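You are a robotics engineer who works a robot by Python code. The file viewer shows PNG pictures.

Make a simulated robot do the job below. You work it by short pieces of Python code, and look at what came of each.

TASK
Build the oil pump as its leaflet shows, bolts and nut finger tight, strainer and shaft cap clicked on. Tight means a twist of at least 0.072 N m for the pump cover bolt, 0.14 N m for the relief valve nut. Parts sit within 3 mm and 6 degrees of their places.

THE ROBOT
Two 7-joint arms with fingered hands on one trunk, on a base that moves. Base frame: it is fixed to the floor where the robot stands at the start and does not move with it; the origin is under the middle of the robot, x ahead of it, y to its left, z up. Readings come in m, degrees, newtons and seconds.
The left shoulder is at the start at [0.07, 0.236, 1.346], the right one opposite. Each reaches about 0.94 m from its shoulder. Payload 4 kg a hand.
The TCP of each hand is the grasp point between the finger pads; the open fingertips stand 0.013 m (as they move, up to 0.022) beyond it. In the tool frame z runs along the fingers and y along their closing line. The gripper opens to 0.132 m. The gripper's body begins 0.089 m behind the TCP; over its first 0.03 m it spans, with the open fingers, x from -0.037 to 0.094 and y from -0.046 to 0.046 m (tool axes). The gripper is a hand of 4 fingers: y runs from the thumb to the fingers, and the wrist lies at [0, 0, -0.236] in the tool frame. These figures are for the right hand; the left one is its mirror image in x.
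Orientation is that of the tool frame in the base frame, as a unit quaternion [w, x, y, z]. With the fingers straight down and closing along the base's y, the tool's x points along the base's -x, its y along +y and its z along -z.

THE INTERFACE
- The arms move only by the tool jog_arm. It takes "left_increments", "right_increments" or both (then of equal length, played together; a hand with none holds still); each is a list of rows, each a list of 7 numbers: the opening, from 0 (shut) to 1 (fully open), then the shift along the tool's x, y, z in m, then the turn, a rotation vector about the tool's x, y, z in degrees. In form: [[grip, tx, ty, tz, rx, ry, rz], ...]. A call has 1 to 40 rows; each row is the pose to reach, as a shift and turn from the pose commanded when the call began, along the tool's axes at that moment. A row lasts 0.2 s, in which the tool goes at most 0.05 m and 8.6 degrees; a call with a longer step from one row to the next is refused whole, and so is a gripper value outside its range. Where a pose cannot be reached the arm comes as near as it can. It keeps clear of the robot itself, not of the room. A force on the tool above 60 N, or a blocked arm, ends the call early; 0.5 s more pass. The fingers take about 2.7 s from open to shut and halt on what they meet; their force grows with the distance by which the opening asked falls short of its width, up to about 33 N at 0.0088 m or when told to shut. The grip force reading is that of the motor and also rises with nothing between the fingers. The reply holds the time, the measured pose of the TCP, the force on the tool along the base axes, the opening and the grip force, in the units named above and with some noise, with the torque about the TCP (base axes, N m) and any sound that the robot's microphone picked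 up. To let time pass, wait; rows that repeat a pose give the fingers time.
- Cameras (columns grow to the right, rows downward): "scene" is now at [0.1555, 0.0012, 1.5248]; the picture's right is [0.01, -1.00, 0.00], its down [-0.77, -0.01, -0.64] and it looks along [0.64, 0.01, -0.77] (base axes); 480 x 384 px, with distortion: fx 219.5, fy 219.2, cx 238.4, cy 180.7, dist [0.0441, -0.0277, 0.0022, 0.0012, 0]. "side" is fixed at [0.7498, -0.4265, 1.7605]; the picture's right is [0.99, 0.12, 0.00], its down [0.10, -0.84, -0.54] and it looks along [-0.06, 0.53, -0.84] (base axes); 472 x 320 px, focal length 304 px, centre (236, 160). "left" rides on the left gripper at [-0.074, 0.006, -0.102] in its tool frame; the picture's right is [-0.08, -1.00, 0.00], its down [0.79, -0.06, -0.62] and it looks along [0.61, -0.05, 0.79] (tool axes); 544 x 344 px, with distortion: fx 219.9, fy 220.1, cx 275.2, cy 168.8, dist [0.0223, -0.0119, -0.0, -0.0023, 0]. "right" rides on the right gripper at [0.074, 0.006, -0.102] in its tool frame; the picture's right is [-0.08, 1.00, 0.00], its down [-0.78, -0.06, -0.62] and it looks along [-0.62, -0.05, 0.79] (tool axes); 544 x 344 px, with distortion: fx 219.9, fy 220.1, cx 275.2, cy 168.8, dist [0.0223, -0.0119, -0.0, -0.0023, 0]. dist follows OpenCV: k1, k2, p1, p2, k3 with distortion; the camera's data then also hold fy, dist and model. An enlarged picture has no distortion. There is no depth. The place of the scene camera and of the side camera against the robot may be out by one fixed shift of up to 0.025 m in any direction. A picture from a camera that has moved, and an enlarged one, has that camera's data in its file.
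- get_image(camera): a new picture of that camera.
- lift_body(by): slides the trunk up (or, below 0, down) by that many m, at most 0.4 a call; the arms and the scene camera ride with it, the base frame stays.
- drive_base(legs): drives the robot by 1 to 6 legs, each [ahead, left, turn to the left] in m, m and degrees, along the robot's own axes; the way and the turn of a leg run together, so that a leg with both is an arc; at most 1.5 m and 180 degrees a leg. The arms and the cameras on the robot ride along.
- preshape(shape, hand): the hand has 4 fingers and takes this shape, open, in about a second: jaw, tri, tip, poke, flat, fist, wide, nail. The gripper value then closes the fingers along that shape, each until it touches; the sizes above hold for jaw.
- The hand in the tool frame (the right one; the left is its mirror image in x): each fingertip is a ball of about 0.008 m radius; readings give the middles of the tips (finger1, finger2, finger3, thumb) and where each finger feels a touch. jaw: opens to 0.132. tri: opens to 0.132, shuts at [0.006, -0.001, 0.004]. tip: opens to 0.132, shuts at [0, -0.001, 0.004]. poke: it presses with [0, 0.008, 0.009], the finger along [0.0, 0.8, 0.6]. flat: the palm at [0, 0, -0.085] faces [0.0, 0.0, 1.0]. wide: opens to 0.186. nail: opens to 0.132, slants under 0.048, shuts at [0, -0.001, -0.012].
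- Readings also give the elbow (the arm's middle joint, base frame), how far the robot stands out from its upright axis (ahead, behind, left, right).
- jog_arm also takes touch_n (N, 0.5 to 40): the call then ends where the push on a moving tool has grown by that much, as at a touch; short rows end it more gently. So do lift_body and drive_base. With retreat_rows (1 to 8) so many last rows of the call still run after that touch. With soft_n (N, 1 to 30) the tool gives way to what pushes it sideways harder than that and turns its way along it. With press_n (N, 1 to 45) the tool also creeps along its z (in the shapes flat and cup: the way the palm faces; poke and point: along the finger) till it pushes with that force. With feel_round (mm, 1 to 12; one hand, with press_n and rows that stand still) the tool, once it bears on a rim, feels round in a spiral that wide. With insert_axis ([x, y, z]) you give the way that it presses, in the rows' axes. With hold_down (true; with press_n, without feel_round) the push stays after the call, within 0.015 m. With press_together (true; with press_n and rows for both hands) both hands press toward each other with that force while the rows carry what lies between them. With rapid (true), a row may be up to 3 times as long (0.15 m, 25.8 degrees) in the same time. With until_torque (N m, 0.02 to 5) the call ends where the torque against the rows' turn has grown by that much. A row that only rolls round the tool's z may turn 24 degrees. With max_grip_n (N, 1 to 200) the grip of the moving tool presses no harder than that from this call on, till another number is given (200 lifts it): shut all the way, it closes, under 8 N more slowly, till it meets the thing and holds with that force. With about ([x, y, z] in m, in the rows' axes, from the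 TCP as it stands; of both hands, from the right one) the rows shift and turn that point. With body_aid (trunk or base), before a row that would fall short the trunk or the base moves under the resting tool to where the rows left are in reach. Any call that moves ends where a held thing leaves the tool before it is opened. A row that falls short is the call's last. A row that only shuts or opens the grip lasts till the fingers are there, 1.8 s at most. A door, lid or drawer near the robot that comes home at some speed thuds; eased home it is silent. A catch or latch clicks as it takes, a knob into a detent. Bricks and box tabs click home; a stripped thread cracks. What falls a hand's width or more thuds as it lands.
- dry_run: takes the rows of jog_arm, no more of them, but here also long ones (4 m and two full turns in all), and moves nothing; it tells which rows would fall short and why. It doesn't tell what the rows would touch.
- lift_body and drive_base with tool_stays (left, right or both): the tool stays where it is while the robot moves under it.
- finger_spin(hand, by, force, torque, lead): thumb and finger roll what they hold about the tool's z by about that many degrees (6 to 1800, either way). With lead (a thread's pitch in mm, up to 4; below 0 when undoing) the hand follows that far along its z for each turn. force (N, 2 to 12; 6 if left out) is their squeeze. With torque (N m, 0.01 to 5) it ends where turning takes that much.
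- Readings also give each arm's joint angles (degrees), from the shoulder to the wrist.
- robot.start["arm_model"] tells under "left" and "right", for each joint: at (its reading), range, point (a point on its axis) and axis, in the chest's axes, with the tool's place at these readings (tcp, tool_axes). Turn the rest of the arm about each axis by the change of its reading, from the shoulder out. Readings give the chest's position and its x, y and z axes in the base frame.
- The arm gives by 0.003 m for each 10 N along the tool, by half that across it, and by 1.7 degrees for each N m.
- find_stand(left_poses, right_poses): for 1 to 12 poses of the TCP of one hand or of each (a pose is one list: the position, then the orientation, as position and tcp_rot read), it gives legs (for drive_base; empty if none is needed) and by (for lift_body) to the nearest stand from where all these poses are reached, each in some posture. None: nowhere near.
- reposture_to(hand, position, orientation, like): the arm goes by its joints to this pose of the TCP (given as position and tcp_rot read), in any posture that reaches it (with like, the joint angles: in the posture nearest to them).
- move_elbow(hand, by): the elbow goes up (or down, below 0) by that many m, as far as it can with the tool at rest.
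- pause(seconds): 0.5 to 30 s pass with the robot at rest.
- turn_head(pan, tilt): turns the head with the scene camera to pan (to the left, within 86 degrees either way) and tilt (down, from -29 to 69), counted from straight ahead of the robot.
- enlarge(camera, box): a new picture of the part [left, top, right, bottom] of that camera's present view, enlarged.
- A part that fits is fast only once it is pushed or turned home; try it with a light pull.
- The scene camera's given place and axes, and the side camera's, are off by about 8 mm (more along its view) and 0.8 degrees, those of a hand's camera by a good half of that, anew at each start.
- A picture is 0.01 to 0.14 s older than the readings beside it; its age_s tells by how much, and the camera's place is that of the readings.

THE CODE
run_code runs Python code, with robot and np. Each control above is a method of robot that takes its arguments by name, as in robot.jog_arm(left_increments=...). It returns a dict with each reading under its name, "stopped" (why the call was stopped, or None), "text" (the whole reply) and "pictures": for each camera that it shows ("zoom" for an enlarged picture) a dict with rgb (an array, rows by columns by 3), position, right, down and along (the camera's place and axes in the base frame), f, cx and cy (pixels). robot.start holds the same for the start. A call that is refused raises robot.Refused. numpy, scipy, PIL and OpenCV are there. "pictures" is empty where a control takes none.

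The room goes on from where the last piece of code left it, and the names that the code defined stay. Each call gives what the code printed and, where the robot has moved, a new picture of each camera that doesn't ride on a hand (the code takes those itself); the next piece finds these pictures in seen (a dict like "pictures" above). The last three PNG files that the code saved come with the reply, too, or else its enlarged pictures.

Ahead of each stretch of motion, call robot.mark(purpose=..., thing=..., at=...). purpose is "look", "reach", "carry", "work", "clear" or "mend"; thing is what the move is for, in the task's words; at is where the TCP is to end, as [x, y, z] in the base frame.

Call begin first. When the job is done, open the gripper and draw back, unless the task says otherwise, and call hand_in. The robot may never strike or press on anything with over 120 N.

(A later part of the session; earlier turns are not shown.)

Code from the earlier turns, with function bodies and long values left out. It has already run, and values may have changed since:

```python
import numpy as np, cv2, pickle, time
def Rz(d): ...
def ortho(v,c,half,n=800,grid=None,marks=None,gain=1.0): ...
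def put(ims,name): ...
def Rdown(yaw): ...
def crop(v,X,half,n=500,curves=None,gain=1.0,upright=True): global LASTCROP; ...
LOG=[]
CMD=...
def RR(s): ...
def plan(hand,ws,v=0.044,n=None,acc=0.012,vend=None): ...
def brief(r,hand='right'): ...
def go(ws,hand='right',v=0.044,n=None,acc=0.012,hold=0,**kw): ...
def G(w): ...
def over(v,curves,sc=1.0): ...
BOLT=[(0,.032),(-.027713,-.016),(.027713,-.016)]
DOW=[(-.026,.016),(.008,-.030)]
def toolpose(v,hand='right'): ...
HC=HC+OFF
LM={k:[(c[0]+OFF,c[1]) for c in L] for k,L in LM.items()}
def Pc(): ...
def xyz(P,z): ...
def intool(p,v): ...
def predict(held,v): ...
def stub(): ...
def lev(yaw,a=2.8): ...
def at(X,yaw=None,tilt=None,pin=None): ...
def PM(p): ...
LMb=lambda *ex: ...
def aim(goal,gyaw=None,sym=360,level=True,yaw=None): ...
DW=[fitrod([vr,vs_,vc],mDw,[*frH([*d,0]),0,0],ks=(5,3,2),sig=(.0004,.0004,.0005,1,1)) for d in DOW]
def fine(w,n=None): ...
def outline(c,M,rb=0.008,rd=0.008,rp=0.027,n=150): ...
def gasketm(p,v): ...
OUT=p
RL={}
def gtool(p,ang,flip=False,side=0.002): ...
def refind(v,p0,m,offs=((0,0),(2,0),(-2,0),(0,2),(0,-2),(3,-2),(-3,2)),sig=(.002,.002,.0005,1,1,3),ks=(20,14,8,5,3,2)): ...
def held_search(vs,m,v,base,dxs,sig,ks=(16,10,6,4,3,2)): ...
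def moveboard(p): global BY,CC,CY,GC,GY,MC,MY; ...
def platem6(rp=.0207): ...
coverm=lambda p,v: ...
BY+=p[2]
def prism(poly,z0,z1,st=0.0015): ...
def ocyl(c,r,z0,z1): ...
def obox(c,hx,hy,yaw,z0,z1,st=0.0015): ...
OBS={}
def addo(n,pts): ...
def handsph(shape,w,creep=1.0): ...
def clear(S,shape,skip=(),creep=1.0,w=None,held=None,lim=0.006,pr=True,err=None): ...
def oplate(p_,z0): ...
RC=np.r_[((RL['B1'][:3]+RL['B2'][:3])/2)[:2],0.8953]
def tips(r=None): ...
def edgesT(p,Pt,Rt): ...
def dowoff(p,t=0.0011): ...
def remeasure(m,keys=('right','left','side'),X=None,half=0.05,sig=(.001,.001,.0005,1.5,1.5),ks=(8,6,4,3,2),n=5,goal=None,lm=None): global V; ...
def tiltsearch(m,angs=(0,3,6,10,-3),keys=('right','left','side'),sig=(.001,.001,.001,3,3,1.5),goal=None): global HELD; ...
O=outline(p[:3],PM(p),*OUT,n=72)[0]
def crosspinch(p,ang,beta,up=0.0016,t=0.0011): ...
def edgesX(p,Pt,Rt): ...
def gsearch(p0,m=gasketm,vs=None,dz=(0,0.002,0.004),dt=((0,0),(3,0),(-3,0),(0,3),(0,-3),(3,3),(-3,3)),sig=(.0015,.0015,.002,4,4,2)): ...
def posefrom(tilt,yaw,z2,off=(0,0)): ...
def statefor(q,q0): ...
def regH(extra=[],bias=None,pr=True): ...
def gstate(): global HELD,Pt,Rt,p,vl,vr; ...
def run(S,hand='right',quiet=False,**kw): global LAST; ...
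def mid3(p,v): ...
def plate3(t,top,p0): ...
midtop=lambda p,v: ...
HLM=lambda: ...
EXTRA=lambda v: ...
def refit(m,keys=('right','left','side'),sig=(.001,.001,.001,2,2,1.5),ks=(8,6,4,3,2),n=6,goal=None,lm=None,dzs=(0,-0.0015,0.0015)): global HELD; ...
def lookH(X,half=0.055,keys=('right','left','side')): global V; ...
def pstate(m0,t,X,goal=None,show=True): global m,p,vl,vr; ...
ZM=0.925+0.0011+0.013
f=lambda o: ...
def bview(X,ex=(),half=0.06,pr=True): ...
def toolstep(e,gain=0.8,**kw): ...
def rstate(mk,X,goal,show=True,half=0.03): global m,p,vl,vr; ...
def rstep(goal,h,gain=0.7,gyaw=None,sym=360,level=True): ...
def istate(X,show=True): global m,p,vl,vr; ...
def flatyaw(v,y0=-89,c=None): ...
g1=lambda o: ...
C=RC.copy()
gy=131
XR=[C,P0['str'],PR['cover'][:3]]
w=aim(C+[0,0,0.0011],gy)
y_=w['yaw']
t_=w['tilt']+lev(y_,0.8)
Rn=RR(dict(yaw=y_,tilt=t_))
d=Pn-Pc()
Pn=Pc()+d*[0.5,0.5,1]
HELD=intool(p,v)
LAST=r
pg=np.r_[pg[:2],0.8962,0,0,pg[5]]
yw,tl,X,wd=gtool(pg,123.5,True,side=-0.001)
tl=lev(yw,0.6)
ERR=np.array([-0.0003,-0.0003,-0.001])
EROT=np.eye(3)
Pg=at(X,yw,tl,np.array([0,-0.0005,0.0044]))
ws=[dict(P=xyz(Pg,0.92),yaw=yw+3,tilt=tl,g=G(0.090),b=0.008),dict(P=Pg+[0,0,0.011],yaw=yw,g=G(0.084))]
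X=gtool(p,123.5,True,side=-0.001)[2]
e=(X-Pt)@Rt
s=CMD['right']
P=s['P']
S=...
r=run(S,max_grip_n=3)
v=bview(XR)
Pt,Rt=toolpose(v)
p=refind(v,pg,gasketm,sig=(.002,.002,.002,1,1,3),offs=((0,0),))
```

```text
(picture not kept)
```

```python
import inspect
import re,glob
TXT=''.join(open(f).read() for f in sorted(glob.glob('/workdir/runs/start0/all*.txt')))
def src(n):
    m=list(re.finditer(r'^def '+n+r'\(.*?(?=^\S)',TXT,flags=re.S|re.M))
    if m: print(m[-1].group(0).rstrip())
    else:
        m=list(re.finditer(r'(^|; ?)'+n+r' ?=.*$',TXT,flags=re.M))
        print(m[-1].group(0) if m else n+' none')
for n in ['plan','go','fine','aim','intool','predict','torows','vec','RR','Rdown','sync','steady','toolpose','G','gtool','put','stub','brief','clear','addo']: src(n)
```

```text
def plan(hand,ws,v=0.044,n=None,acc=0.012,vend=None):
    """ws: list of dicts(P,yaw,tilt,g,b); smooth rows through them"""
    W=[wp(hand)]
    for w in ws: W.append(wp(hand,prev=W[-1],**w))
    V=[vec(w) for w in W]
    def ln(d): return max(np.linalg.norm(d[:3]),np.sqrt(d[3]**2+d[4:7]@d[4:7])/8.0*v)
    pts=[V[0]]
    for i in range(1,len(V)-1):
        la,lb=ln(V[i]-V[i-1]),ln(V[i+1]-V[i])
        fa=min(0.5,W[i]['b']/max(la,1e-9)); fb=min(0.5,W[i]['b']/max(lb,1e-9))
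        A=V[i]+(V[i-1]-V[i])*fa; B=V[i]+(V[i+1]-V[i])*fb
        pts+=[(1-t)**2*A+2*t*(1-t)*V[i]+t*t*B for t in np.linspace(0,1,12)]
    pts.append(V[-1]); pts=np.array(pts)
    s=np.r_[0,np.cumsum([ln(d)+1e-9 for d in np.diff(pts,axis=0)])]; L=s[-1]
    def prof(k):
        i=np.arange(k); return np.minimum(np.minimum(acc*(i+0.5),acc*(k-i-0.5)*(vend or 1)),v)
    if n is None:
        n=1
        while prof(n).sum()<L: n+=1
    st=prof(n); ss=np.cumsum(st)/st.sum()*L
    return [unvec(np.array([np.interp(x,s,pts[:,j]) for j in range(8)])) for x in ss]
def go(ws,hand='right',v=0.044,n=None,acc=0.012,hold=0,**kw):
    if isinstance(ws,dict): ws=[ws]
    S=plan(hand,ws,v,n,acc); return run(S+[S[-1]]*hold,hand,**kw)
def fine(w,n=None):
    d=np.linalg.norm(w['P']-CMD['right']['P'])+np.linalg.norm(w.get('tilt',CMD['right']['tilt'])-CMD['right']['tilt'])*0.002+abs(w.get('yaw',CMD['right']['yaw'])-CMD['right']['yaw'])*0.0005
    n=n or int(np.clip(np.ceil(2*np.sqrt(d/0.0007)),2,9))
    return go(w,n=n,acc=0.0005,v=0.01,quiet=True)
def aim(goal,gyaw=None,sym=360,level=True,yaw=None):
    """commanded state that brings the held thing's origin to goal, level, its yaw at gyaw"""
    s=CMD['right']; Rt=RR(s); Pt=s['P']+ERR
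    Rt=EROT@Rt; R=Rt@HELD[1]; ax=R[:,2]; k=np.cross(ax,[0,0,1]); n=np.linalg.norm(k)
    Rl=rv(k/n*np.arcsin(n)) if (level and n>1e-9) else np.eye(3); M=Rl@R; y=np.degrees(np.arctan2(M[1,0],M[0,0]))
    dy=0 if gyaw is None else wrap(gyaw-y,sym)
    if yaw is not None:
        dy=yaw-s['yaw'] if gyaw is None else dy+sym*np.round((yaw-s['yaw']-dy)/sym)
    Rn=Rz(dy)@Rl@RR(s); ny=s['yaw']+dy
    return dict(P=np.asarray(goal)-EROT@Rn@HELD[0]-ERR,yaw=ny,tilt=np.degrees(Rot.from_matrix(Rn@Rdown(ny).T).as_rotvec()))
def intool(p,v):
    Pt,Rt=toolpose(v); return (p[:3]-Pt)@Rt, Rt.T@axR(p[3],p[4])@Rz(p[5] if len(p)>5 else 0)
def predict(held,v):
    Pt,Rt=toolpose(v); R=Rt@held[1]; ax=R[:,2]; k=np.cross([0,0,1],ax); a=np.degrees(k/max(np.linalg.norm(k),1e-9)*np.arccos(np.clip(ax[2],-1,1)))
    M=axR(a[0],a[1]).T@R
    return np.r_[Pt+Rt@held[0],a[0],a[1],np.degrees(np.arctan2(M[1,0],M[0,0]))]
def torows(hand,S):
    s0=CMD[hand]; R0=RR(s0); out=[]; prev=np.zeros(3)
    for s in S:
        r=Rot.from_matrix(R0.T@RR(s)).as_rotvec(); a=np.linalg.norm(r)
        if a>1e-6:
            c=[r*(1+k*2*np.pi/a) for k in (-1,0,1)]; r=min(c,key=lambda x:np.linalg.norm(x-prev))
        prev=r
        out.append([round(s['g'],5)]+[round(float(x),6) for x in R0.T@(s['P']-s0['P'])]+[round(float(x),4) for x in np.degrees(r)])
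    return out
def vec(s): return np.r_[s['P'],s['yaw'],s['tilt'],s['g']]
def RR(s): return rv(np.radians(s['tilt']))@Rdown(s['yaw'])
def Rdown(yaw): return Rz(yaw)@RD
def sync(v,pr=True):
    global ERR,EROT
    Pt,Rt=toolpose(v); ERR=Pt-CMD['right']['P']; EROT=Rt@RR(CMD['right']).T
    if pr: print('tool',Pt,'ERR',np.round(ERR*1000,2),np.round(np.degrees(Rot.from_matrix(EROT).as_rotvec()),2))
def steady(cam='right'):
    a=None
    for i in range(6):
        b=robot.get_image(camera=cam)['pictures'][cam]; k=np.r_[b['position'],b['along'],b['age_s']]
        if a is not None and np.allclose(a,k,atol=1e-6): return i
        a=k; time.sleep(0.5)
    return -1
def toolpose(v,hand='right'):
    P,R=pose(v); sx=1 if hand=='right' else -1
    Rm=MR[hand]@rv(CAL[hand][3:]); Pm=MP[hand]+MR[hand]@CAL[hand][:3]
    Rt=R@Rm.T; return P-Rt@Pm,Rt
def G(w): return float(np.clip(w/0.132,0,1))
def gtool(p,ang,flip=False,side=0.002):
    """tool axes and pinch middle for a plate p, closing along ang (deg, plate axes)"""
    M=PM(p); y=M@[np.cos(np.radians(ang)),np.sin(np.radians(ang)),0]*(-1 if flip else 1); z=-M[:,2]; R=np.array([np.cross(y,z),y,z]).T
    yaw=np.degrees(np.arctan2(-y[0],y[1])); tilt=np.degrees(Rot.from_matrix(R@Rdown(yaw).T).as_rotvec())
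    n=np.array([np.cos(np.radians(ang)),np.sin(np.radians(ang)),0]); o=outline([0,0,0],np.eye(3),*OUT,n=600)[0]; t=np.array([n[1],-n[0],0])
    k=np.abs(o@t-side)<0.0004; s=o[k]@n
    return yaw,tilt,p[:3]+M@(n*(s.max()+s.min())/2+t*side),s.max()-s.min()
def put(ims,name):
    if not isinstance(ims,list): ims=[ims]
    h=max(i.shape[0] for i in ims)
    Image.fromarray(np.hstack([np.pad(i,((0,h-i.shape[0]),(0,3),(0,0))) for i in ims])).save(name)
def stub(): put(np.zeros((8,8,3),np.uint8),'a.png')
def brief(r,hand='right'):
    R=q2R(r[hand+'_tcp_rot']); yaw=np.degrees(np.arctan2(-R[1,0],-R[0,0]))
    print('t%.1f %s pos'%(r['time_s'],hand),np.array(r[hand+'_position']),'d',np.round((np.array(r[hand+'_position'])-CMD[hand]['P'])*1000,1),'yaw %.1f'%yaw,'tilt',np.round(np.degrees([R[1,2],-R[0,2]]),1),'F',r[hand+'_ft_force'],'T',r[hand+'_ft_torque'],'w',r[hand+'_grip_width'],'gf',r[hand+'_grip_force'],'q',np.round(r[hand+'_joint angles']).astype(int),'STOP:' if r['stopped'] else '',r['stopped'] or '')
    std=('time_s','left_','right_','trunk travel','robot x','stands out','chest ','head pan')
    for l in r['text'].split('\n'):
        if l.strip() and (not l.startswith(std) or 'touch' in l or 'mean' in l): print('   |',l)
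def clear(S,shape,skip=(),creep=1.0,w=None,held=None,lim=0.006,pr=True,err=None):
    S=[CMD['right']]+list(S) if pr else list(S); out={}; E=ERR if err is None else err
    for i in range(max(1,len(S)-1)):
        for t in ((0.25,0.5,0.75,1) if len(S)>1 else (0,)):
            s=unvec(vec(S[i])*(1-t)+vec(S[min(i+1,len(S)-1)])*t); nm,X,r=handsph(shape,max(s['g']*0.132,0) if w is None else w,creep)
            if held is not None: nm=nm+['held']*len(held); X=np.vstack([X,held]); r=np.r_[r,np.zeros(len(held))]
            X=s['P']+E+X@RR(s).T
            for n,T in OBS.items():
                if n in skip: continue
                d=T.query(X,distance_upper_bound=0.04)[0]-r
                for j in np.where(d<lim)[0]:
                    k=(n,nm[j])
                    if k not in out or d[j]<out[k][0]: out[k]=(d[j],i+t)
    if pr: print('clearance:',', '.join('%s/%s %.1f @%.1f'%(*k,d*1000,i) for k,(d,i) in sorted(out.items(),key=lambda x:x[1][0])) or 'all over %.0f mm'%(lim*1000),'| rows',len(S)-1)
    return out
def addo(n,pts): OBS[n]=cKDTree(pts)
at 341 s; pictures: none, as the robot has not moved
```

```python
for n in ['gasketm','outline','plate_curves','fitm','fitc','over','crop','cpx','onz','ortho','look','rview','LMb','HLM','EXTRA','circ','cat','PM','axR']: src(n)
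```

```text
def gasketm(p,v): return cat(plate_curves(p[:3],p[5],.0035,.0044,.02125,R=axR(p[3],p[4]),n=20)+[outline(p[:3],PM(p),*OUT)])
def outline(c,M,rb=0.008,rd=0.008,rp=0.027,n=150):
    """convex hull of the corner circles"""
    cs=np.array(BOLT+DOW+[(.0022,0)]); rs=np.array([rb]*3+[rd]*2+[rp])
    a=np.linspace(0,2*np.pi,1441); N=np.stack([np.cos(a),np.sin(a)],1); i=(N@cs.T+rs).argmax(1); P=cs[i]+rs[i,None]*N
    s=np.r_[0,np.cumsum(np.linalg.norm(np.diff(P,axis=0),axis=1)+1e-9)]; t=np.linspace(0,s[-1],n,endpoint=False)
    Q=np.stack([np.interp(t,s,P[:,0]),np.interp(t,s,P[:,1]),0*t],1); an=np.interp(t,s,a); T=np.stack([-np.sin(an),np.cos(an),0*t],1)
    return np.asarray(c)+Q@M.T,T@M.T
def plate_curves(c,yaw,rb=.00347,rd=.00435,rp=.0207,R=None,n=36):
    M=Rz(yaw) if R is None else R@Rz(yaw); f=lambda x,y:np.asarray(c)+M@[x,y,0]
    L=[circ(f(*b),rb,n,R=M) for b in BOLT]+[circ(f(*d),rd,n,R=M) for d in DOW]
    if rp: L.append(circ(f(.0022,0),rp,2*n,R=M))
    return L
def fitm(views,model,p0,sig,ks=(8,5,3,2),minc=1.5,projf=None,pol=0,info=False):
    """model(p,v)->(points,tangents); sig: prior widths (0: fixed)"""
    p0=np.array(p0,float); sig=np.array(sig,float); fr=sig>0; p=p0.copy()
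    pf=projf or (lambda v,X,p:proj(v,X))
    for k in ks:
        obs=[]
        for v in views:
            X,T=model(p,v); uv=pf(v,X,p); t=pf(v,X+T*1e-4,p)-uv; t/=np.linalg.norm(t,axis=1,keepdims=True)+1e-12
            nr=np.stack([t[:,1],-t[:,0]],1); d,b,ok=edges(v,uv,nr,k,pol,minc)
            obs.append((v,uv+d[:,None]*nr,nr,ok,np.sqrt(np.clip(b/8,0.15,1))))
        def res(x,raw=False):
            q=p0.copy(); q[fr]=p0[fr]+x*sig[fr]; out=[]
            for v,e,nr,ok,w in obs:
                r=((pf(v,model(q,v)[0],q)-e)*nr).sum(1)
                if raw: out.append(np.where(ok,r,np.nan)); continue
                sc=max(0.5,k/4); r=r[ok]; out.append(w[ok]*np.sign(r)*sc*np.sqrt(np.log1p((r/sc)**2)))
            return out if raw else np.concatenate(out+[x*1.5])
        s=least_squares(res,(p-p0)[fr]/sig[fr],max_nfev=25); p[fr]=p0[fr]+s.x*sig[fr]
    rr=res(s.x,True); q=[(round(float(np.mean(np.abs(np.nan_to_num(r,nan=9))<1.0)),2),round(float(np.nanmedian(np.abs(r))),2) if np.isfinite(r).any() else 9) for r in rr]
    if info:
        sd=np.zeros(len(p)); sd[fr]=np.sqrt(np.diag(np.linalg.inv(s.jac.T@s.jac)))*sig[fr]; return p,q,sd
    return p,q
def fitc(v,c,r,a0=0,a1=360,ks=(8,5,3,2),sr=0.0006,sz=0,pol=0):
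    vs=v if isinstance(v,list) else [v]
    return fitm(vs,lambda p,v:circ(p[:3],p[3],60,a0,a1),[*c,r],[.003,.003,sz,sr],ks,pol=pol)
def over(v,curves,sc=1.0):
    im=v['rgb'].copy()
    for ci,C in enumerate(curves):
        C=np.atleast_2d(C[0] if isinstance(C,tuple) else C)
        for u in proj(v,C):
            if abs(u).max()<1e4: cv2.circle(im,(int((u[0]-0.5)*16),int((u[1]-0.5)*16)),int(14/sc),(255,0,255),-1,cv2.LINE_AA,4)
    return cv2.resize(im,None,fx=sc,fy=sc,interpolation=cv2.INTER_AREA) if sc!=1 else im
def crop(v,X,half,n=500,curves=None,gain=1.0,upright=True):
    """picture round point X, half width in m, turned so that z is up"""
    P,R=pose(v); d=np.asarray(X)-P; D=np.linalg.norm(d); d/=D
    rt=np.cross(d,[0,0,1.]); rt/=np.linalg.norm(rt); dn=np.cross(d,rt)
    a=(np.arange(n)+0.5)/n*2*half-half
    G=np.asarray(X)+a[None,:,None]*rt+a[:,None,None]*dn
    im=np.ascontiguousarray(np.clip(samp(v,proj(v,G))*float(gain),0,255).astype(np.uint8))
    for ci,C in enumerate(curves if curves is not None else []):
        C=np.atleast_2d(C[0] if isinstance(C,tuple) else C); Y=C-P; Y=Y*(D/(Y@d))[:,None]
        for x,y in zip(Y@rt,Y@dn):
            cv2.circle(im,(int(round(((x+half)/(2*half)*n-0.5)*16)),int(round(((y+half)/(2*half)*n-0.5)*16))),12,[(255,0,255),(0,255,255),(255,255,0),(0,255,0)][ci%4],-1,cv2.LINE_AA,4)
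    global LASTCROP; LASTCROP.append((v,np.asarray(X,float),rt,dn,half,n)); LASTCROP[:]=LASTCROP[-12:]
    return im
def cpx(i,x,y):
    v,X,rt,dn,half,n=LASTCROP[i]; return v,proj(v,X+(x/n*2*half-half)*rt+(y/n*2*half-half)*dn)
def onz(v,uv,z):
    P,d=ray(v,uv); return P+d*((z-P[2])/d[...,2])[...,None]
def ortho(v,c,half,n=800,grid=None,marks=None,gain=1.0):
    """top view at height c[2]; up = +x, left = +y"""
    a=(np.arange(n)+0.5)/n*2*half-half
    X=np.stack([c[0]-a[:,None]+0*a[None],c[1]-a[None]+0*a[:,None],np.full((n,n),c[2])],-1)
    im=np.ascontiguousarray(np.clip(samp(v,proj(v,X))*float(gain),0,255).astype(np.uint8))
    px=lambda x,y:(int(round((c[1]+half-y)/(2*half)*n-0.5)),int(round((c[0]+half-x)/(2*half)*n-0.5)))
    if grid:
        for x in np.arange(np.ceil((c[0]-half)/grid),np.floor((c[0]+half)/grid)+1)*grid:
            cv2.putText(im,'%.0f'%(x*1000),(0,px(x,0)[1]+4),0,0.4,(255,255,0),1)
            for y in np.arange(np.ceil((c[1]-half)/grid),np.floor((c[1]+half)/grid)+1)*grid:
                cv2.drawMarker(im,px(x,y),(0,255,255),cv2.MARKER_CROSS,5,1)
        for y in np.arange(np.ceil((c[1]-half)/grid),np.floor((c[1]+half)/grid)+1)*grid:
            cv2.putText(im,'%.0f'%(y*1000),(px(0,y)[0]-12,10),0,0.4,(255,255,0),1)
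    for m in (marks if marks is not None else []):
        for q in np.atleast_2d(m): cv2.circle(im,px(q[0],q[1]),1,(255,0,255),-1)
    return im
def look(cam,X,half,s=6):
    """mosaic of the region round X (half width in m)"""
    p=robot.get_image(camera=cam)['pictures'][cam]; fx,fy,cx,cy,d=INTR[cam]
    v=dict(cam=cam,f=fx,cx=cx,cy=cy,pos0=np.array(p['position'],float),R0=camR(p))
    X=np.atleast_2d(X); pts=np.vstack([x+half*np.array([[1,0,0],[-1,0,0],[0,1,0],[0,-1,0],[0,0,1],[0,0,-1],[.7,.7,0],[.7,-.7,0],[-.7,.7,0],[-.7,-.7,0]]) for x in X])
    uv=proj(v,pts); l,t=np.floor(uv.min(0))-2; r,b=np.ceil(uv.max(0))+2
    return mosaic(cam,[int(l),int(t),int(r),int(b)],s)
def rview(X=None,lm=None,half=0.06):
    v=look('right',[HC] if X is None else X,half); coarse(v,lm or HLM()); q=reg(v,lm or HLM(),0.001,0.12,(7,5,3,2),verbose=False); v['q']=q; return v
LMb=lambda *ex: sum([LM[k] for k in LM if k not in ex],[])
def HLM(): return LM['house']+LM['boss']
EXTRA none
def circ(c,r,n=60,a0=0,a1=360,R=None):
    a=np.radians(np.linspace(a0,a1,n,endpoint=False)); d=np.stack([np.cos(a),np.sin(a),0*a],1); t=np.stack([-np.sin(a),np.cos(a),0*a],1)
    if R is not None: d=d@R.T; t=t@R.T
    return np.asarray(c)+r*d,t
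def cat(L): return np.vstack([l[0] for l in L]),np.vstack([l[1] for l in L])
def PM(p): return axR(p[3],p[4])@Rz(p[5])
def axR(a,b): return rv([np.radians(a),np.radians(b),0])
at 341 s; pictures: none, as the robot has not moved
```

```python
import os
print(sorted(os.listdir('/workdir/runs/start0'))[-20:], len(TXT))
print(CMD['right'],ERR,p,pg); brief(LAST); tips(); print(list(OBS),list(LM)); print(DW, ZM)
```

```text
['lib12.py', 'lib13.py', 'lib14.py', 'lib15.py', 'lib16.py', 'lib17.py', 'lib18.py', 'lib19.py', 'lib2.py', 'lib20.py', 'lib3.py', 'lib4.py', 'lib5.py', 'lib6.py', 'lib7.py', 'lib8.py', 'lib9.py', 'now.json', 'pics', 'printed.txt'] 39700
{'P': array([ 0.8511, -0.153 ,  0.9021]), 'yaw': -15.543800074866313, 'tilt': array([ 0.5781, -0.1608,  0.    ]), 'g': 0.5757575757575757} [ 0.0001  0.0005 -0.0007] [  0.8492  -0.1542   0.8967   0.1268   0.001  131.0259] [  0.8494  -0.1543   0.8962   0.       0.     130.9562]
t340.9 right pos [ 0.8514 -0.1521  0.9018] d [ 0.3  0.9 -0.3] yaw -15.3 tilt [ 0.3 -0.5] F [-1.2, 0.1, -0.2] T [-0.02, -0.03, -0.04] w 0.0756 gf 0.0 q [  85   47 -104   61  -73    6   30]  
   | right joints allow a turn about the tool's z of: [150.0, -220.0]
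tips [[100.8, -9.6], [45.4, 4.8], [102.4, -11.6], [-48.8, 2.9]]
['blk_d1', 'blk_d2', 'blk_b1', 'blk_b2', 'blk_b3', 'blk_spring', 'blk_shaft', 'railA1', 'railA2', 'railB1', 'railB2', 'b1', 'b2', 'b3', 'spring', 'str', 'nut', 'cap', 'pist', 'wash', 'oring', 'gear', 'cover', 'srail0', 'srail1', 'fixture', 'house', 'tower', 'boss', 'shaft', 'dowels', 'wall', 'leaflet', 'gask1', 'midplate', 'gB'] ['cover', 'house', 'gear', 'blocks', 'boss', 'rails']
[array([0.8475, 0.3339, 0.925 , 0.1259, 0.143 ]), array([ 0.8028,  0.2983,  0.9251, -0.3974,  0.1494])] 0.9391
at 341 s; pictures: none, as the robot has not moved
```

```python
v=bview([p[:3]],('cover',),0.07)
p=gsearch(p,vs=[v],dz=(0,),dt=((0,0),),sig=(.001,.001,.0004,.5,.5,1.5))
Pt,Rt=toolpose(v); edgesT(p,Pt,Rt); print(gtool(p,123.5))
put([crop(v,p[:3],0.065,800,[gasketm(p,v)],gain=1.4)],'a.png')
print(RL); print(np.array(LAST['right_fingertips'])*1000)
```

```text
reg [(0.52, 0.5)] ERR [ 0.2  0.5 -0.8] vs reading [-0.1 -0.4 -0.5]
found [  0.8492  -0.1542   0.8966   0.2278  -0.0077 131.0203] [(0.73, 0.16)]
top edges in tool [  3.7 -37.8   4.4] [ 3.4 35.3  4.9]
(np.float64(164.52016660231033), array([ 0.2278, -0.0077,  0.0001]), array([ 0.8476, -0.1528,  0.8966]), np.float64(0.07315543854133741))
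{'A1': array([0.9165, 0.0639, 0.8944, 0.0412, 0.0014]), 'A2': array([0.9263, 0.0945, 0.8938, 0.0412, 0.0016]), 'B1': array([ 0.8537, -0.1383,  0.8949,  0.0411,  0.0018]), 'B2': array([ 0.844 , -0.1684,  0.8949,  0.041 ,  0.0017])}
[[ 22.8 100.8  -9.6]
 [  0.3  45.4   4.8]
 [-23.1 102.4 -11.6]
 [ -1.1 -48.8   2.9]]
at 341 s; pictures: a.png
```

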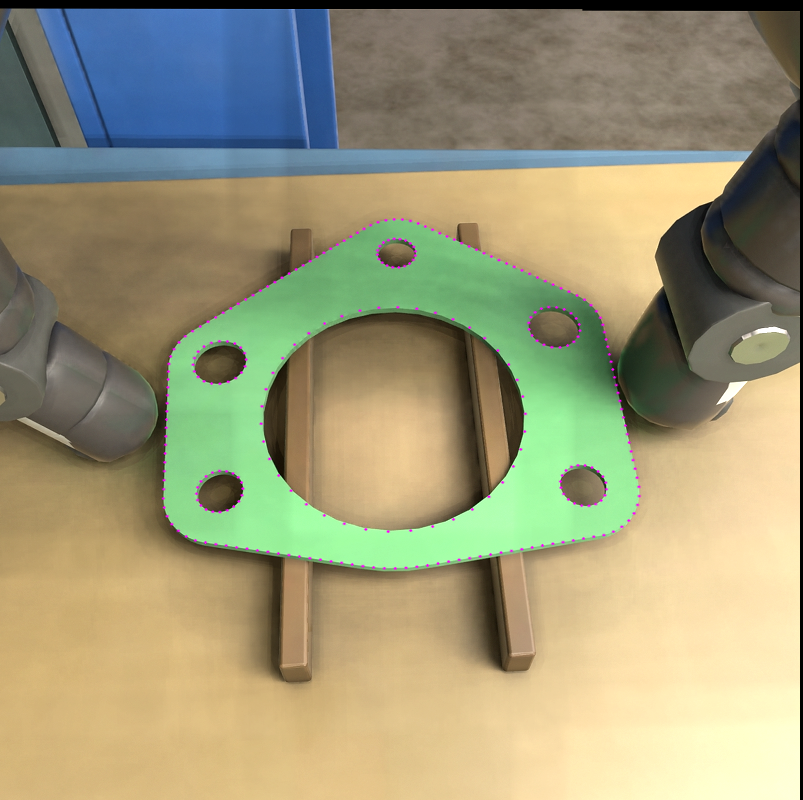

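```python
o=outline([0,0,0],np.eye(3),*OUT,n=600)[0][:,:2]
g=np.mgrid[-50:50:0.2,-50:50:0.2].reshape(2,-1).T*0.001
from matplotlib.path import Path
ins=Path(o).contains_points(g)
for c,r in [(b,.0035) for b in BOLT]+[(d,.0044) for d in DOW]+[((.0022,0),.02125)]: ins&=np.linalg.norm(g-np.array(c),axis=1)>r
cg=g[ins].mean(0); print(cg*1000, ((p[:3]+PM(p)@[*cg,0])-Pt)@Rt*1000, (p[:3]-Pt)@Rt*1000)
O=(outline(p[:3],PM(p),*OUT,n=600)[0]-Pt)@Rt*1000
for x in (-8,-4,0,4,8):
    k=np.abs(O[:,0]-x)<0.5; print(x,np.round(O[k][:,1].min(),2),np.round(O[k][:,1].max(),2))
```

```text
Traceback (most recent call last):
  File "code211", line 3, in <module>
    from matplotlib.path import Path
ModuleNotFoundError: No module named 'matplotlib'
at 341 s; pictures: none, as the robot has not moved
```

```python
from scipy.spatial import Delaunay
ins=Delaunay(o).find_simplex(g)>=0
for c,r in [(b,.0035) for b in BOLT]+[(d,.0044) for d in DOW]+[((.0022,0),.02125)]: ins&=np.linalg.norm(g-np.array(c),axis=1)>r
cg=g[ins].mean(0); print(cg*1000, ((p[:3]+PM(p)@[*cg,0])-Pt)@Rt*1000, (p[:3]-Pt)@Rt*1000)
O=(outline(p[:3],PM(p),*OUT,n=600)[0]-Pt)@Rt*1000
for x in (-8,-4,0,4,8):
    k=np.abs(O[:,0]-x)<0.5; print(x,np.round(O[k][:,1].min(),2),np.round(O[k][:,1].max(),2))
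```

```text
[-3.9024 -1.5431] [-2.5505 -3.0734  4.7115] [ 1.5522 -2.1924  4.6766]
-8 -38.26 35.64
-4 -38.12 35.53
0 -37.98 35.41
4 -37.84 35.3
8 -37.69 35.19
at 341 s; pictures: none, as the robot has not moved
```

```python
s=CMD['right']; d=RR(s)@[-0.0010,0,0]+np.array([0,0,-0.0013])
r=fine(dict(P=Pc()+d,tilt=s['tilt']+lev(s['yaw'],1.0)))
brief(r); v=bview([p[:3]],('cover',),0.07); p=gsearch(p,vs=[v],dz=(0,),dt=((0,0),),sig=(.001,.001,.0004,.5,.5,1.5)); Pt,Rt=toolpose(v); edgesT(p,Pt,Rt); tips(); stub()
```

```text
t342.1 right pos [ 0.8532 -0.1529  0.9031] d [1.2 0.3 2.3] yaw -15.3 tilt [ 1.  -0.9] F [-0.4, -0.2, 3.0] T [-0.08, 0.05, -0.06] w 0.0756 gf 0.2 q [  85   47 -104   60  -72    6   30]  
   | right_touch: [-, -, -, [0.004, -0.0541, 0.0132]]
   | right joints allow a turn about the tool's z of: [150.0, -220.0]
reg [(0.57, 0.29)] ERR [ 0.  -0.1  0.5] vs reading [-1.1 -0.4 -1.8]
found [  0.8492  -0.1542   0.8966   0.2279   0.0589 130.8656] [(0.72, 0.16)]
top edges in tool [  4.7 -37.4   3.9] [ 4.4 35.8  5.3]
tips [[101.4, -13.0], [45.4, 4.8], [102.4, -11.6], [-48.8, 2.9]]
at 342 s; pictures: scene, side, a.png
```

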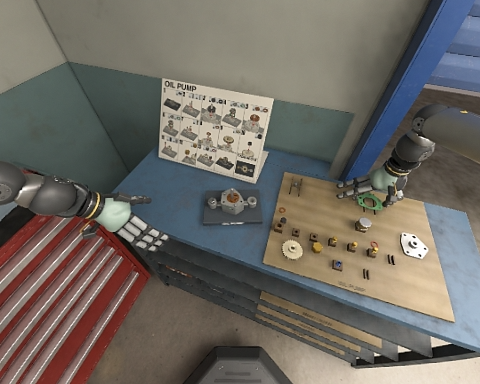

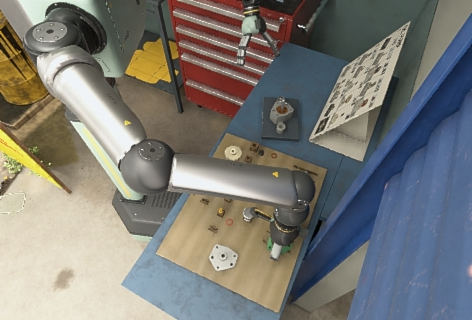

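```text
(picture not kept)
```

```python
s=CMD['right']
r=run([dict(s,g=G(0.069))],max_grip_n=3); tips()
v=bview([p[:3]],('cover',),0.07); p=gsearch(p,vs=[v],dz=(0,),dt=((0,0),),sig=(.001,.001,.0006,1,1,1.5)); Pt,Rt=toolpose(v); edgesT(p,Pt,Rt)
put([crop(v,p[:3],0.065,800,[gasketm(p,v)],gain=1.4)],'a.png')
```

```text
t343.2 right pos [ 0.8531 -0.1534  0.903 ] d [ 1.1 -0.2  2.2] yaw -15.3 tilt [ 0.9 -0.8] F [0.3, -2.0, 2.3] T [-0.12, 0.1, 0.02] w 0.0694 gf 1.7 q [  85   47 -104   60  -72    6   30]  
   | left_mean force: [0.31, 0.0, 0.02]
   | right_mean force: [-0.44, -0.46, 2.77]
   | right_touch: [-, [0.0003, 0.0348, 0.0053], -, [0.0021, -0.0459, 0.0097]]
   | right joints allow a turn about the tool's z of: [150.0, -220.0]
tips [[92.0, -3.5], [40.3, 5.4], [92.8, -4.5], [-47.2, 3.7]]
reg [(0.58, 0.43)] ERR [-0.1 -0.7  0.4] vs reading [-1.1 -0.5 -1.8]
found [  0.8489  -0.1563   0.8966   0.1626   0.0548 130.9404] [(0.69, 0.15)]
top edges in tool [  4.5 -38.9   3.8] [ 4.3 34.2  5.2]
at 343 s; pictures: scene, side, a.png
```

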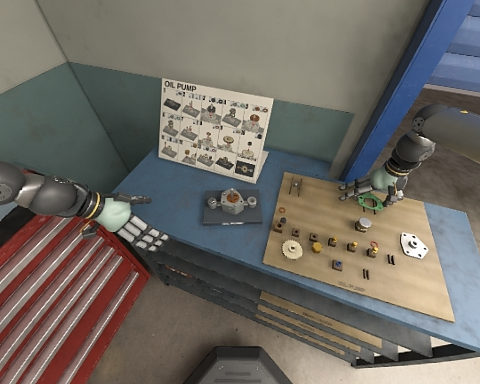

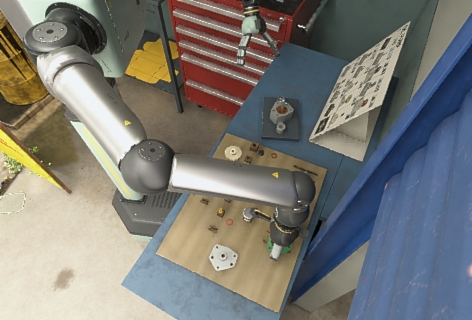

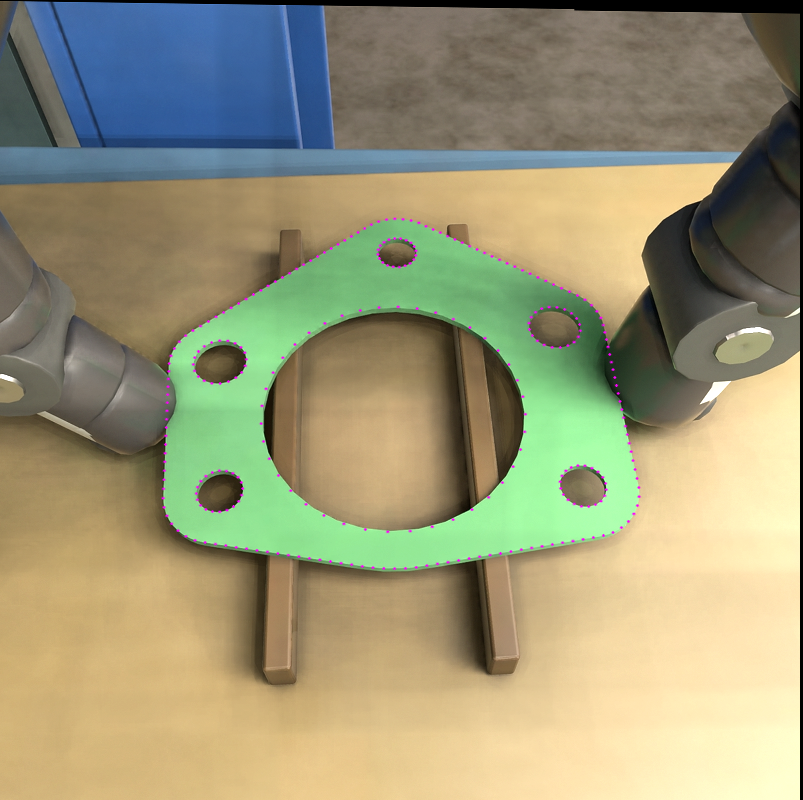

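```python
HELD=intool(p,v); s=CMD['right']
robot.mark(purpose='carry',thing='gasket',at=[HC[0],HC[1],0.945])
r=run([dict(s,P=s['P']+[0,0,z*0.001]) for z in (1,2.5,5,9,15,20,23)]); tips()
v=bview([p[:3]+[0,0,0.01]],('cover',),0.08); p=gsearch(predict(HELD,v),vs=[v],dz=(0,),dt=((0,0),(3,0),(-3,0)),sig=(.001,.001,.001,3,3,1.5)); Pt,Rt=toolpose(v); edgesT(p,Pt,Rt)
put([crop(v,p[:3],0.065,800,[gasketm(p,v)],gain=1.4)],'a.png')
```

```text
t345.0 right pos [ 0.8546 -0.1534  0.9151] d [0. 0. 0.] yaw -15.2 tilt [ 1.1 -1. ] F [-0.4, -0.4, 0.3] T [-0.02, -0.01, -0.02] w 0.0683 gf 0.0 q [  86   48 -103   61  -74    6   30] STOP: stopped in row 7 (right hand): the held thing left the tool; the commanded pose is now the measured one
   | right joints allow a turn about the tool's z of: [150.0, -220.0]
   | stopped in row 7 (right hand): the held thing left the tool; the commanded pose is now the measured one
tips [[102.9, -11.8], [42.5, 5.3], [102.0, -12.1], [-44.1, 3.7]]
reg [(0.51, 0.45)] ERR [-0.8 -0.6 -0.8] vs reading [-0.8 -0.6 -0.8]
found [  0.8503  -0.1557   0.9101  -1.9278   2.1268 131.1738] [(0.09, 0.47)]
top edges in tool [  4.9 -38.3   1.5] [ 5.  34.7  6.6]
at 345 s; pictures: scene, side, a.png
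```

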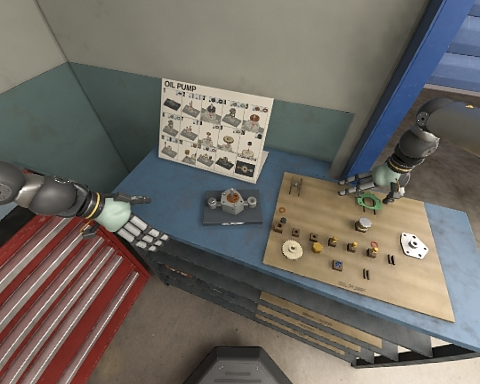

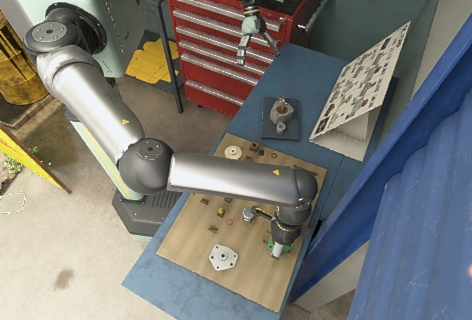

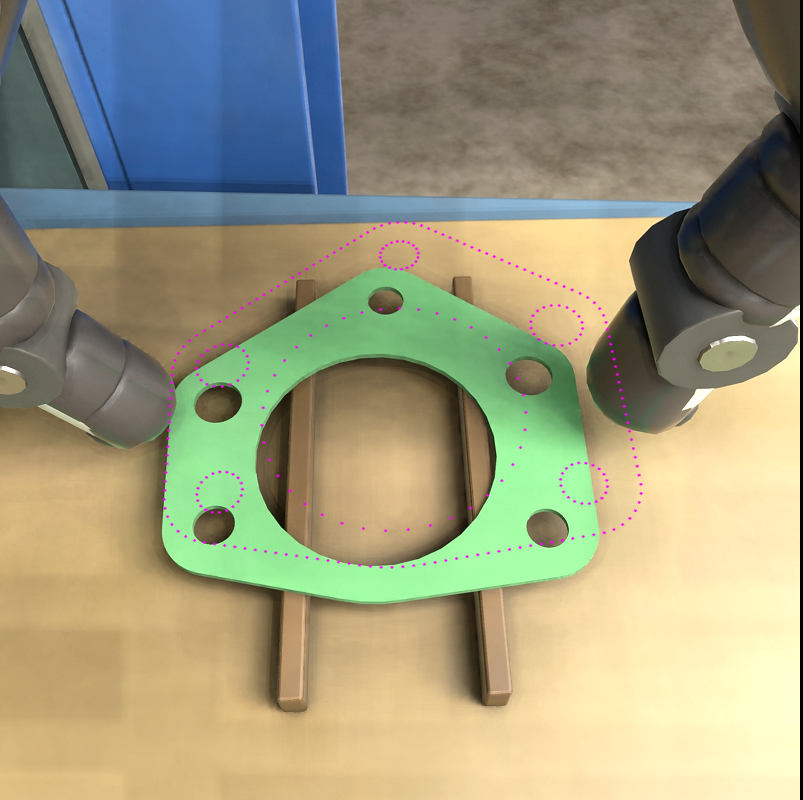

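```python
def logline(i):
    h,c,r=LOG[i]
    if h!='right': return
    t=[l for l in r['text'].split('\n') if l.startswith('right_touch')]
    ft=np.array(r['right_fingertips'])*1000
    print(i,'t%.0f'%r['time_s'],np.round(np.array(r['right_position'])*1000).astype(int),'y%.0f'%c['yaw'],'cmd%.1f w%.1f gf%.1f'%(c['g']*132,r['right_grip_width']*1000,r['right_grip_force']),'Fz%.0f'%r['right_ft_force'][2],np.round(ft[1,1:],1),np.round(ft[3,1:],1),re.sub(r'0\.0(\d\d)(\d?)',r'\1.\2',t[0][12:]) if t else '',(r['stopped'] or '')[-70:-40])
print(len(LOG))
for i in range(len(LOG)):
    if LOG[i][0]=='right' and LOG[i][2]['right_grip_width']>0.055 and LOG[i][2]['right_grip_width']<0.076 and 'right_touch' in LOG[i][2]['text']: logline(i)
```

```text
165
65 t134 [ 824 -205  902] y57 cmd66.0 w68.2 gf4.8 Fz0 [40.9  2. ] [-43.5   1. ]  [-, -, -, [-00.5, -37.2, 07.]] 
69 t140 [ 829 -207  902] y58 cmd67.0 w73.8 gf0.1 Fz2 [43.1  4.8] [-48.    3.7]  [-, [05.6, 44., 13.8], -, [06.2, -52.9, 13.3]] 
72 t145 [ 830 -209  904] y56 cmd62.0 w61.2 gf1.6 Fz5 [36.6  4.5] [-43.4   4. ]  [-, [-00.4, 35.9, 11.9], -, [-00.1, -36.6, 08.1]] 
73 t146 [ 831 -210  903] y56 cmd56.0 w57.8 gf4.9 Fz6 [35.   5.6] [-40.    3.5]  [-, [-01.4, 35.5, 10.9], -, [00.1, -36.7, 10.4]] 
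94 t192 [ 847 -158  901] y-35 cmd66.0 w70.9 gf4.6 Fz2 [40.7  3.1] [-45.8   4.2]  [-, [00.1, 33.8, 01.6], -, [0.0, -44.7, 08.6]] 
95 t193 [ 848 -158  907] y-35 cmd66.0 w68.0 gf5.5 Fz-0 [33.1  1.3] [-39.4   3.4]  [-, -, -, [-03.8, -42.6, 13.1]] e held thing left the tool; th
98 t199 [ 849 -157  903] y-37 cmd69.0 w71.1 gf3.1 Fz3 [42.2  5. ] [-45.2   3.8]  [-, [-00.9, 40.2, 10.7], -, [00.8, -36.9, 05.]] 
99 t201 [ 850 -158  924] y-37 cmd69.0 w70.2 gf3.5 Fz1 [41.5  5.2] [-45.2   3.8]  [-, [-00.7, 35.8, 04.4], -, [00.1, -37.7, 06.2]] 
100 t210 [836 306 966] y-56 cmd69.0 w70.1 gf3.0 Fz0 [41.5  5.2] [-45.2   3.8]  [-, [00.2, 35.7, 05.2], -, [-00.6, -36.7, 06.3]] 
101 t211 [832 304 957] y-56 cmd69.0 w70.1 gf3.2 Fz1 [41.5  5.2] [-45.2   3.8]  [-, [-00.2, 35.4, 05.2], -, [0.0, -37., 06.2]] 
102 t213 [831 303 955] y-56 cmd69.0 w69.7 gf2.9 Fz0 [41.5  5.2] [-45.2   3.8]  [-, [-01., 35.6, 05.1], -, [-00.7, -36.4, 05.6]] 
103 t214 [832 306 954] y-56 cmd69.0 w69.7 gf2.9 Fz-0 [41.5  5.2] [-45.2   3.8]  [-, [00.8, 36.2, 05.8], -, [00.2, -37.7, 06.5]] 
104 t214 [834 305 951] y-56 cmd69.0 w69.7 gf2.6 Fz0 [41.5  5.2] [-45.2   3.8]  [-, [00.2, 36.6, 06.1], -, [01.7, -37., 06.3]] 
107 t219 [802 298 956] y-56 cmd69.0 w68.1 gf0.2 Fz2 [42.2  4.8] [-43.8   3.2]  [-, [04., 42.9, 14.], -, -] ommanded pose now lies on the 
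112 t229 [828 310 942] y31 cmd65.0 w64.8 gf2.0 Fz0 [39.4  5.7] [-44.2   3.8]  [-, [-00.4, 33., 04.7], -, [-00.3, -34.9, 04.4]] 
113 t231 [828 311 950] y30 cmd65.0 w64.9 gf1.3 Fz-0 [39.4  5.7] [-44.2   3.8]  [-, [00.4, 33.7, 04.9], -, [-00.6, -34.4, 03.5]] 
114 t232 [828 314 952] y31 cmd65.0 w65.3 gf1.9 Fz-1 [40.3  5.2] [-44.2   3.8]  [-, [-00.5, 34.1, 04.7], -, [-00.3, -35., 03.8]] 
115 t233 [827 315 950] y31 cmd65.0 w65.3 gf3.0 Fz-0 [40.3  5.2] [-44.2   3.8]  [-, [-00.5, 34., 04.6], -, [00.2, -35., 03.8]] 
116 t235 [828 315 944] y31 cmd65.0 w65.2 gf2.0 Fz0 [40.3  5.2] [-44.2   3.8]  [-, [-00.2, 34.6, 05.8], -, [-00.3, -35.3, 03.7]] 
117 t237 [826 312 945] y31 cmd65.0 w63.3 gf1.6 Fz0 [39.4  5.8] [-44.2   3.8]  [-, [0.0, 33.6, 05.6], -, [-00.5, -34.1, 03.9]] 
121 t247 [796  60 902] y-68 cmd62.0 w67.1 gf12.0 Fz1 [39.4  4.6] [-44.7   3.5]  [-, [00.1, 34.7, 05.], -, [-00.9, -39.3, 03.6]] 
125 t260 [828 307 962] y126 cmd62.0 w75.7 gf11.9 Fz-1 [37.7  4.5] [-43.8   3.9]  [-, [00.1, 34.1, 05.5], -, [00.2, -39.1, 04.9]] 
162 t342 [ 853 -153  903] y-16 cmd76.0 w75.6 gf0.2 Fz3 [45.4  4.8] [-48.8   2.9]  [-, -, -, [04., -54.1, 13.2]] 
163 t343 [ 853 -153  903] y-16 cmd69.0 w69.4 gf1.7 Fz2 [40.3  5.4] [-47.2   3.7]  [-, [00.3, 34.8, 05.3], -, [02.1, -45.9, 09.7]]
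at 345 s; pictures: none, as the robot has not moved
```

```python
p=gsearch([0.8489,-0.1563,0.8966,0,0,131],vs=[v],dz=(0,),dt=((0,0),),sig=(.003,.003,.0006,1,1,3)); print(p)
for i in (96,97,98,99,161,162,163,164):
    h,c,r=LOG[i]; print(i,np.round(c['P']*1000,1),np.round(np.array(r['right_position'])*1000,1),np.round(c['tilt'],1),c['yaw'],round(c['g']*132,1),r['right_grip_width'],r['right_grip_force'],r['right_ft_force']); print('    ',np.round(np.array(r['right_fingertips'])*1000,1).tolist())
print(LOG[164][2]['text'])
```

```text
found [  0.8498  -0.1558   0.8962   0.94     1.6409 132.4042] [(0.07, 0.91)]
[  0.8498  -0.1558   0.8962   0.94     1.6409 132.4042]
96 [ 843.6 -162.9  920. ] [ 847.4 -156.4  912.9] [0. 0. 0.] -34.99333025430687 66.0 0.0658 0.0 [-0.4, -0.3, -0.6]
     [[23.6, 101.1, -10.5], [0.0, 40.5, 0.6], [-23.1, 99.1, -8.6], [-0.2, -41.3, -0.5]]
97 [ 844.9 -160.9  904.5] [ 843.5 -162.7  905. ] [0. 0. 0.] -37.42554612817947 83.0 0.0835 0.1 [0.9, 0.3, 0.0]
     [[23.5, 103.0, -12.2], [0.3, 49.4, 5.0], [-23.5, 101.1, -11.4], [0.0, -51.7, 4.0]]
98 [ 848.9 -155.8  902.6] [ 849.  -156.8  902.6] [0. 0. 0.] -37.42554612817947 69.0 0.0711 3.1 [-0.5, 0.4, 3.0]
     [[23.4, 92.1, -3.7], [1.3, 42.2, 5.0], [-23.1, 97.0, -7.6], [-0.3, -45.2, 3.8]]
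99 [ 848.9 -155.8  924.6] [ 849.7 -157.7  924.3] [0. 0. 0.] -37.42554612817947 69.0 0.0702 3.5 [-0.3, -0.3, 0.6]
     [[22.7, 89.2, -2.6], [0.4, 41.5, 5.2], [-22.5, 95.9, -6.7], [-0.3, -45.2, 3.8]]
161 [ 851.1 -153.   902.1] [ 851.4 -152.1  901.8] [ 0.6 -0.2  0. ] -15.543800074866313 76.0 0.0756 0.0 [-1.2, 0.1, -0.2]
     [[22.8, 100.8, -9.6], [0.3, 45.4, 4.8], [-23.1, 102.4, -11.6], [-1.1, -48.8, 2.9]]
162 [ 852.  -153.2  900.8] [ 853.2 -152.9  903.1] [ 1.5 -0.4  0. ] -15.543800074866313 76.0 0.0756 0.2 [-0.4, -0.2, 3.0]
     [[23.7, 101.4, -13.0], [0.3, 45.4, 4.8], [-23.1, 102.4, -11.6], [-1.1, -48.8, 2.9]]
163 [ 852.  -153.2  900.8] [ 853.1 -153.4  903. ] [ 1.5 -0.4  0. ] -15.543800074866313 69.0 0.0694 1.7 [0.3, -2.0, 2.3]
     [[23.2, 92.0, -3.5], [-0.7, 40.3, 5.4], [-23.6, 92.8, -4.5], [-0.8, -47.2, 3.7]]
164 [ 854.6 -153.4  915.1] [ 854.6 -153.4  915.1] [ 1.1 -1.   0. ] -15.181577109829847 69.0 0.0683 0.0 [-0.4, -0.4, 0.3]
     [[24.1, 102.9, -11.8], [-0.1, 42.5, 5.3], [-23.1, 102.0, -12.1], [0.2, -44.1, 3.7]]
time_s: 345.0
left_position: [0.7278, 0.5248, 0.9757]
left_tcp_rot: [0.158, 0.812, -0.5, 0.255]
left_ft_force: [0.6, 0.4, 0.2]
left_ft_torque: [0.01, 0.01, 0.02]
left_grip_width: 0.1317
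left_grip_force: 0.0
left_shape: jaw
left_fingertips: [[-0.0229, 0.0741, 0.0054], [0.0, 0.0736, 0.005], [0.0226, 0.0739, 0.0047], [-0.0007, -0.076, 0.0046]]
left_joint angles: [96.9, 74.9, -115.8, 120.5, -39.6, 4.3, -20.5]
left_elbow: [0.4325, 0.8507, 1.3255]
right_position: [0.8546, -0.1534, 0.9151]
right_tcp_rot: [0.007, 0.132, 0.991, 0.011]
right_ft_force: [-0.4, -0.4, 0.3]
right_ft_torque: [-0.02, -0.01, -0.02]
right_grip_width: 0.0683
right_grip_force: 0.0
right_shape: tip
right_fingertips: [[0.0241, 0.1029, -0.0118], [-0.0001, 0.0425, 0.0053], [-0.0231, 0.102, -0.0121], [0.0002, -0.0441, 0.0037]]
right_joint angles: [86.4, 47.6, -103.0, 60.7, -73.7, 6.4, 29.6]
right_elbow: [0.5708, -0.1806, 1.2988]
right joints allow a turn about the tool's z of: [150.0, -220.0]
trunk travel left (down, up): [-0.803, 0.137]
robot x, y, heading: [0.2478, 0.288, 0.0]
stands out: [0.669, 0.288, 0.639, 0.544]
chest position: [0.2494, 0.2889, 1.3239]
chest axes: [[1.0, 0.0011, -0.0036], [-0.0011, 1.0, 0.0], [0.0036, 0.0, 1.0]]
head pan, tilt: [0.6, 50.0]
stopped in row 7 (right hand): the held thing left the tool; the commanded pose is now the measured one
at 345 s; pictures: none, as the robot has not moved
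```

```python
v=bview([[0.849,-0.155,0.8966]],('cover',),0.075)
put([ortho(v,[0.849,-0.155,0.8966],0.06,800,grid=0.01,marks=[gasketm([0.8489,-0.1563,0.8966,0,0,131],v)[0]],gain=1.3)],'a.png')
p=refind(v,[0.8489,-0.1563,0.8966,0,0,131],gasketm,offs=[(a,b) for a in (-4,0,4) for b in (-4,0,4,8)])
```

```text
reg [(0.54, 0.4)] ERR [-0.9 -0.6 -0.7] vs reading [-0.9 -0.6 -0.7]
found [  0.8511  -0.1527   0.8965   0.2101  -0.0352 130.4108] [(0.73, 0.16)]
at 345 s; pictures: a.png
```

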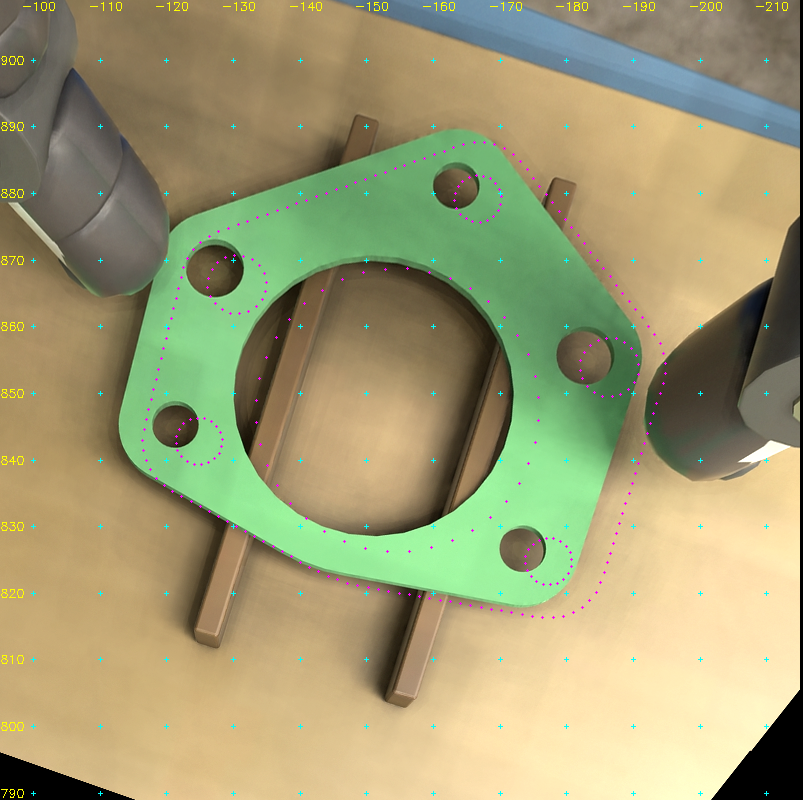

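```python
robot.mark(purpose='mend',thing='gasket',at=[0.849,-0.151,0.902])
yw,tl,X,wd=gtool(p,123.5,True,side=0.0); print(yw,tl,X,wd)
cgw=p[:3]+PM(p)@[*cg,0]; R=Rdown(yw); X=X+R[:,0]*((cgw-X)@R[:,0])*0.6
tl=lev(yw,-0.7)
Pg=X-RR(dict(yaw=yw,tilt=tl))@[0,-0.001,0.0048]-np.array([0,0,-0.0008])
print(Pg,Pc())
s=CMD['right']
S=[dict(s,g=G(0.080))]+plan('right',[dict(P=Pg+[0,0,0.0012],yaw=yw,tilt=tl,g=G(0.080))],v=0.005,acc=0.002)
S=[dict(x,g=G(0.080)) for x in S]
r=run(S); tips()
v=bview([p[:3]],('cover',),0.07); p=gsearch(p,vs=[v],dz=(0,),dt=((0,0),),sig=(.001,.001,.0004,.5,.5,1.5)); Pt,Rt=toolpose(v); edgesT(p,Pt,Rt); print((cgw-Pt)@Rt*1000); stub()
```

```text
-16.089241186115604 [ 0.2101 -0.0352  0.    ] [ 0.8514 -0.1519  0.8965] 0.07327877488432054
[ 0.854  -0.1515  0.9021] [ 0.8546 -0.1534  0.9151]
t347.1 right pos [ 0.8533 -0.1503  0.904 ] d [-0.7  1.2  0.7] yaw -16.0 tilt [-0.8  0.2] F [-0.1, 1.5, -0.8] T [-0.03, -0.02, 0.01] w 0.0788 gf 0.1 q [  85   46 -104   60  -74    5   31]  
   | right joints allow a turn about the tool's z of: [150.0, -220.0]
tips [[102.9, -11.8], [48.3, 4.9], [103.5, -13.4], [-49.0, 4.3]]
reg [(0.34, 0.61)] ERR [-1.4  0.4 -0.3] vs reading [-0.7 -0.8 -0.9]
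found [  0.8511  -0.1526   0.8967   0.1304   0.0235 130.5042] [(0.74, 0.17)]
top edges in tool [  3.  -37.4   6.9] [ 3.1 35.8  5.8]
[-3.1358 -2.7526  6.5618]
at 347 s; pictures: scene, side, a.png
```

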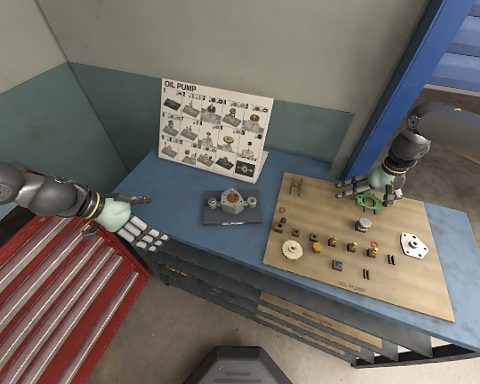

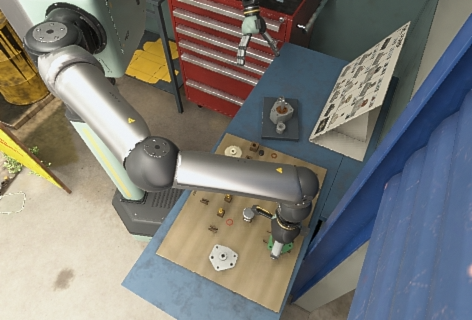

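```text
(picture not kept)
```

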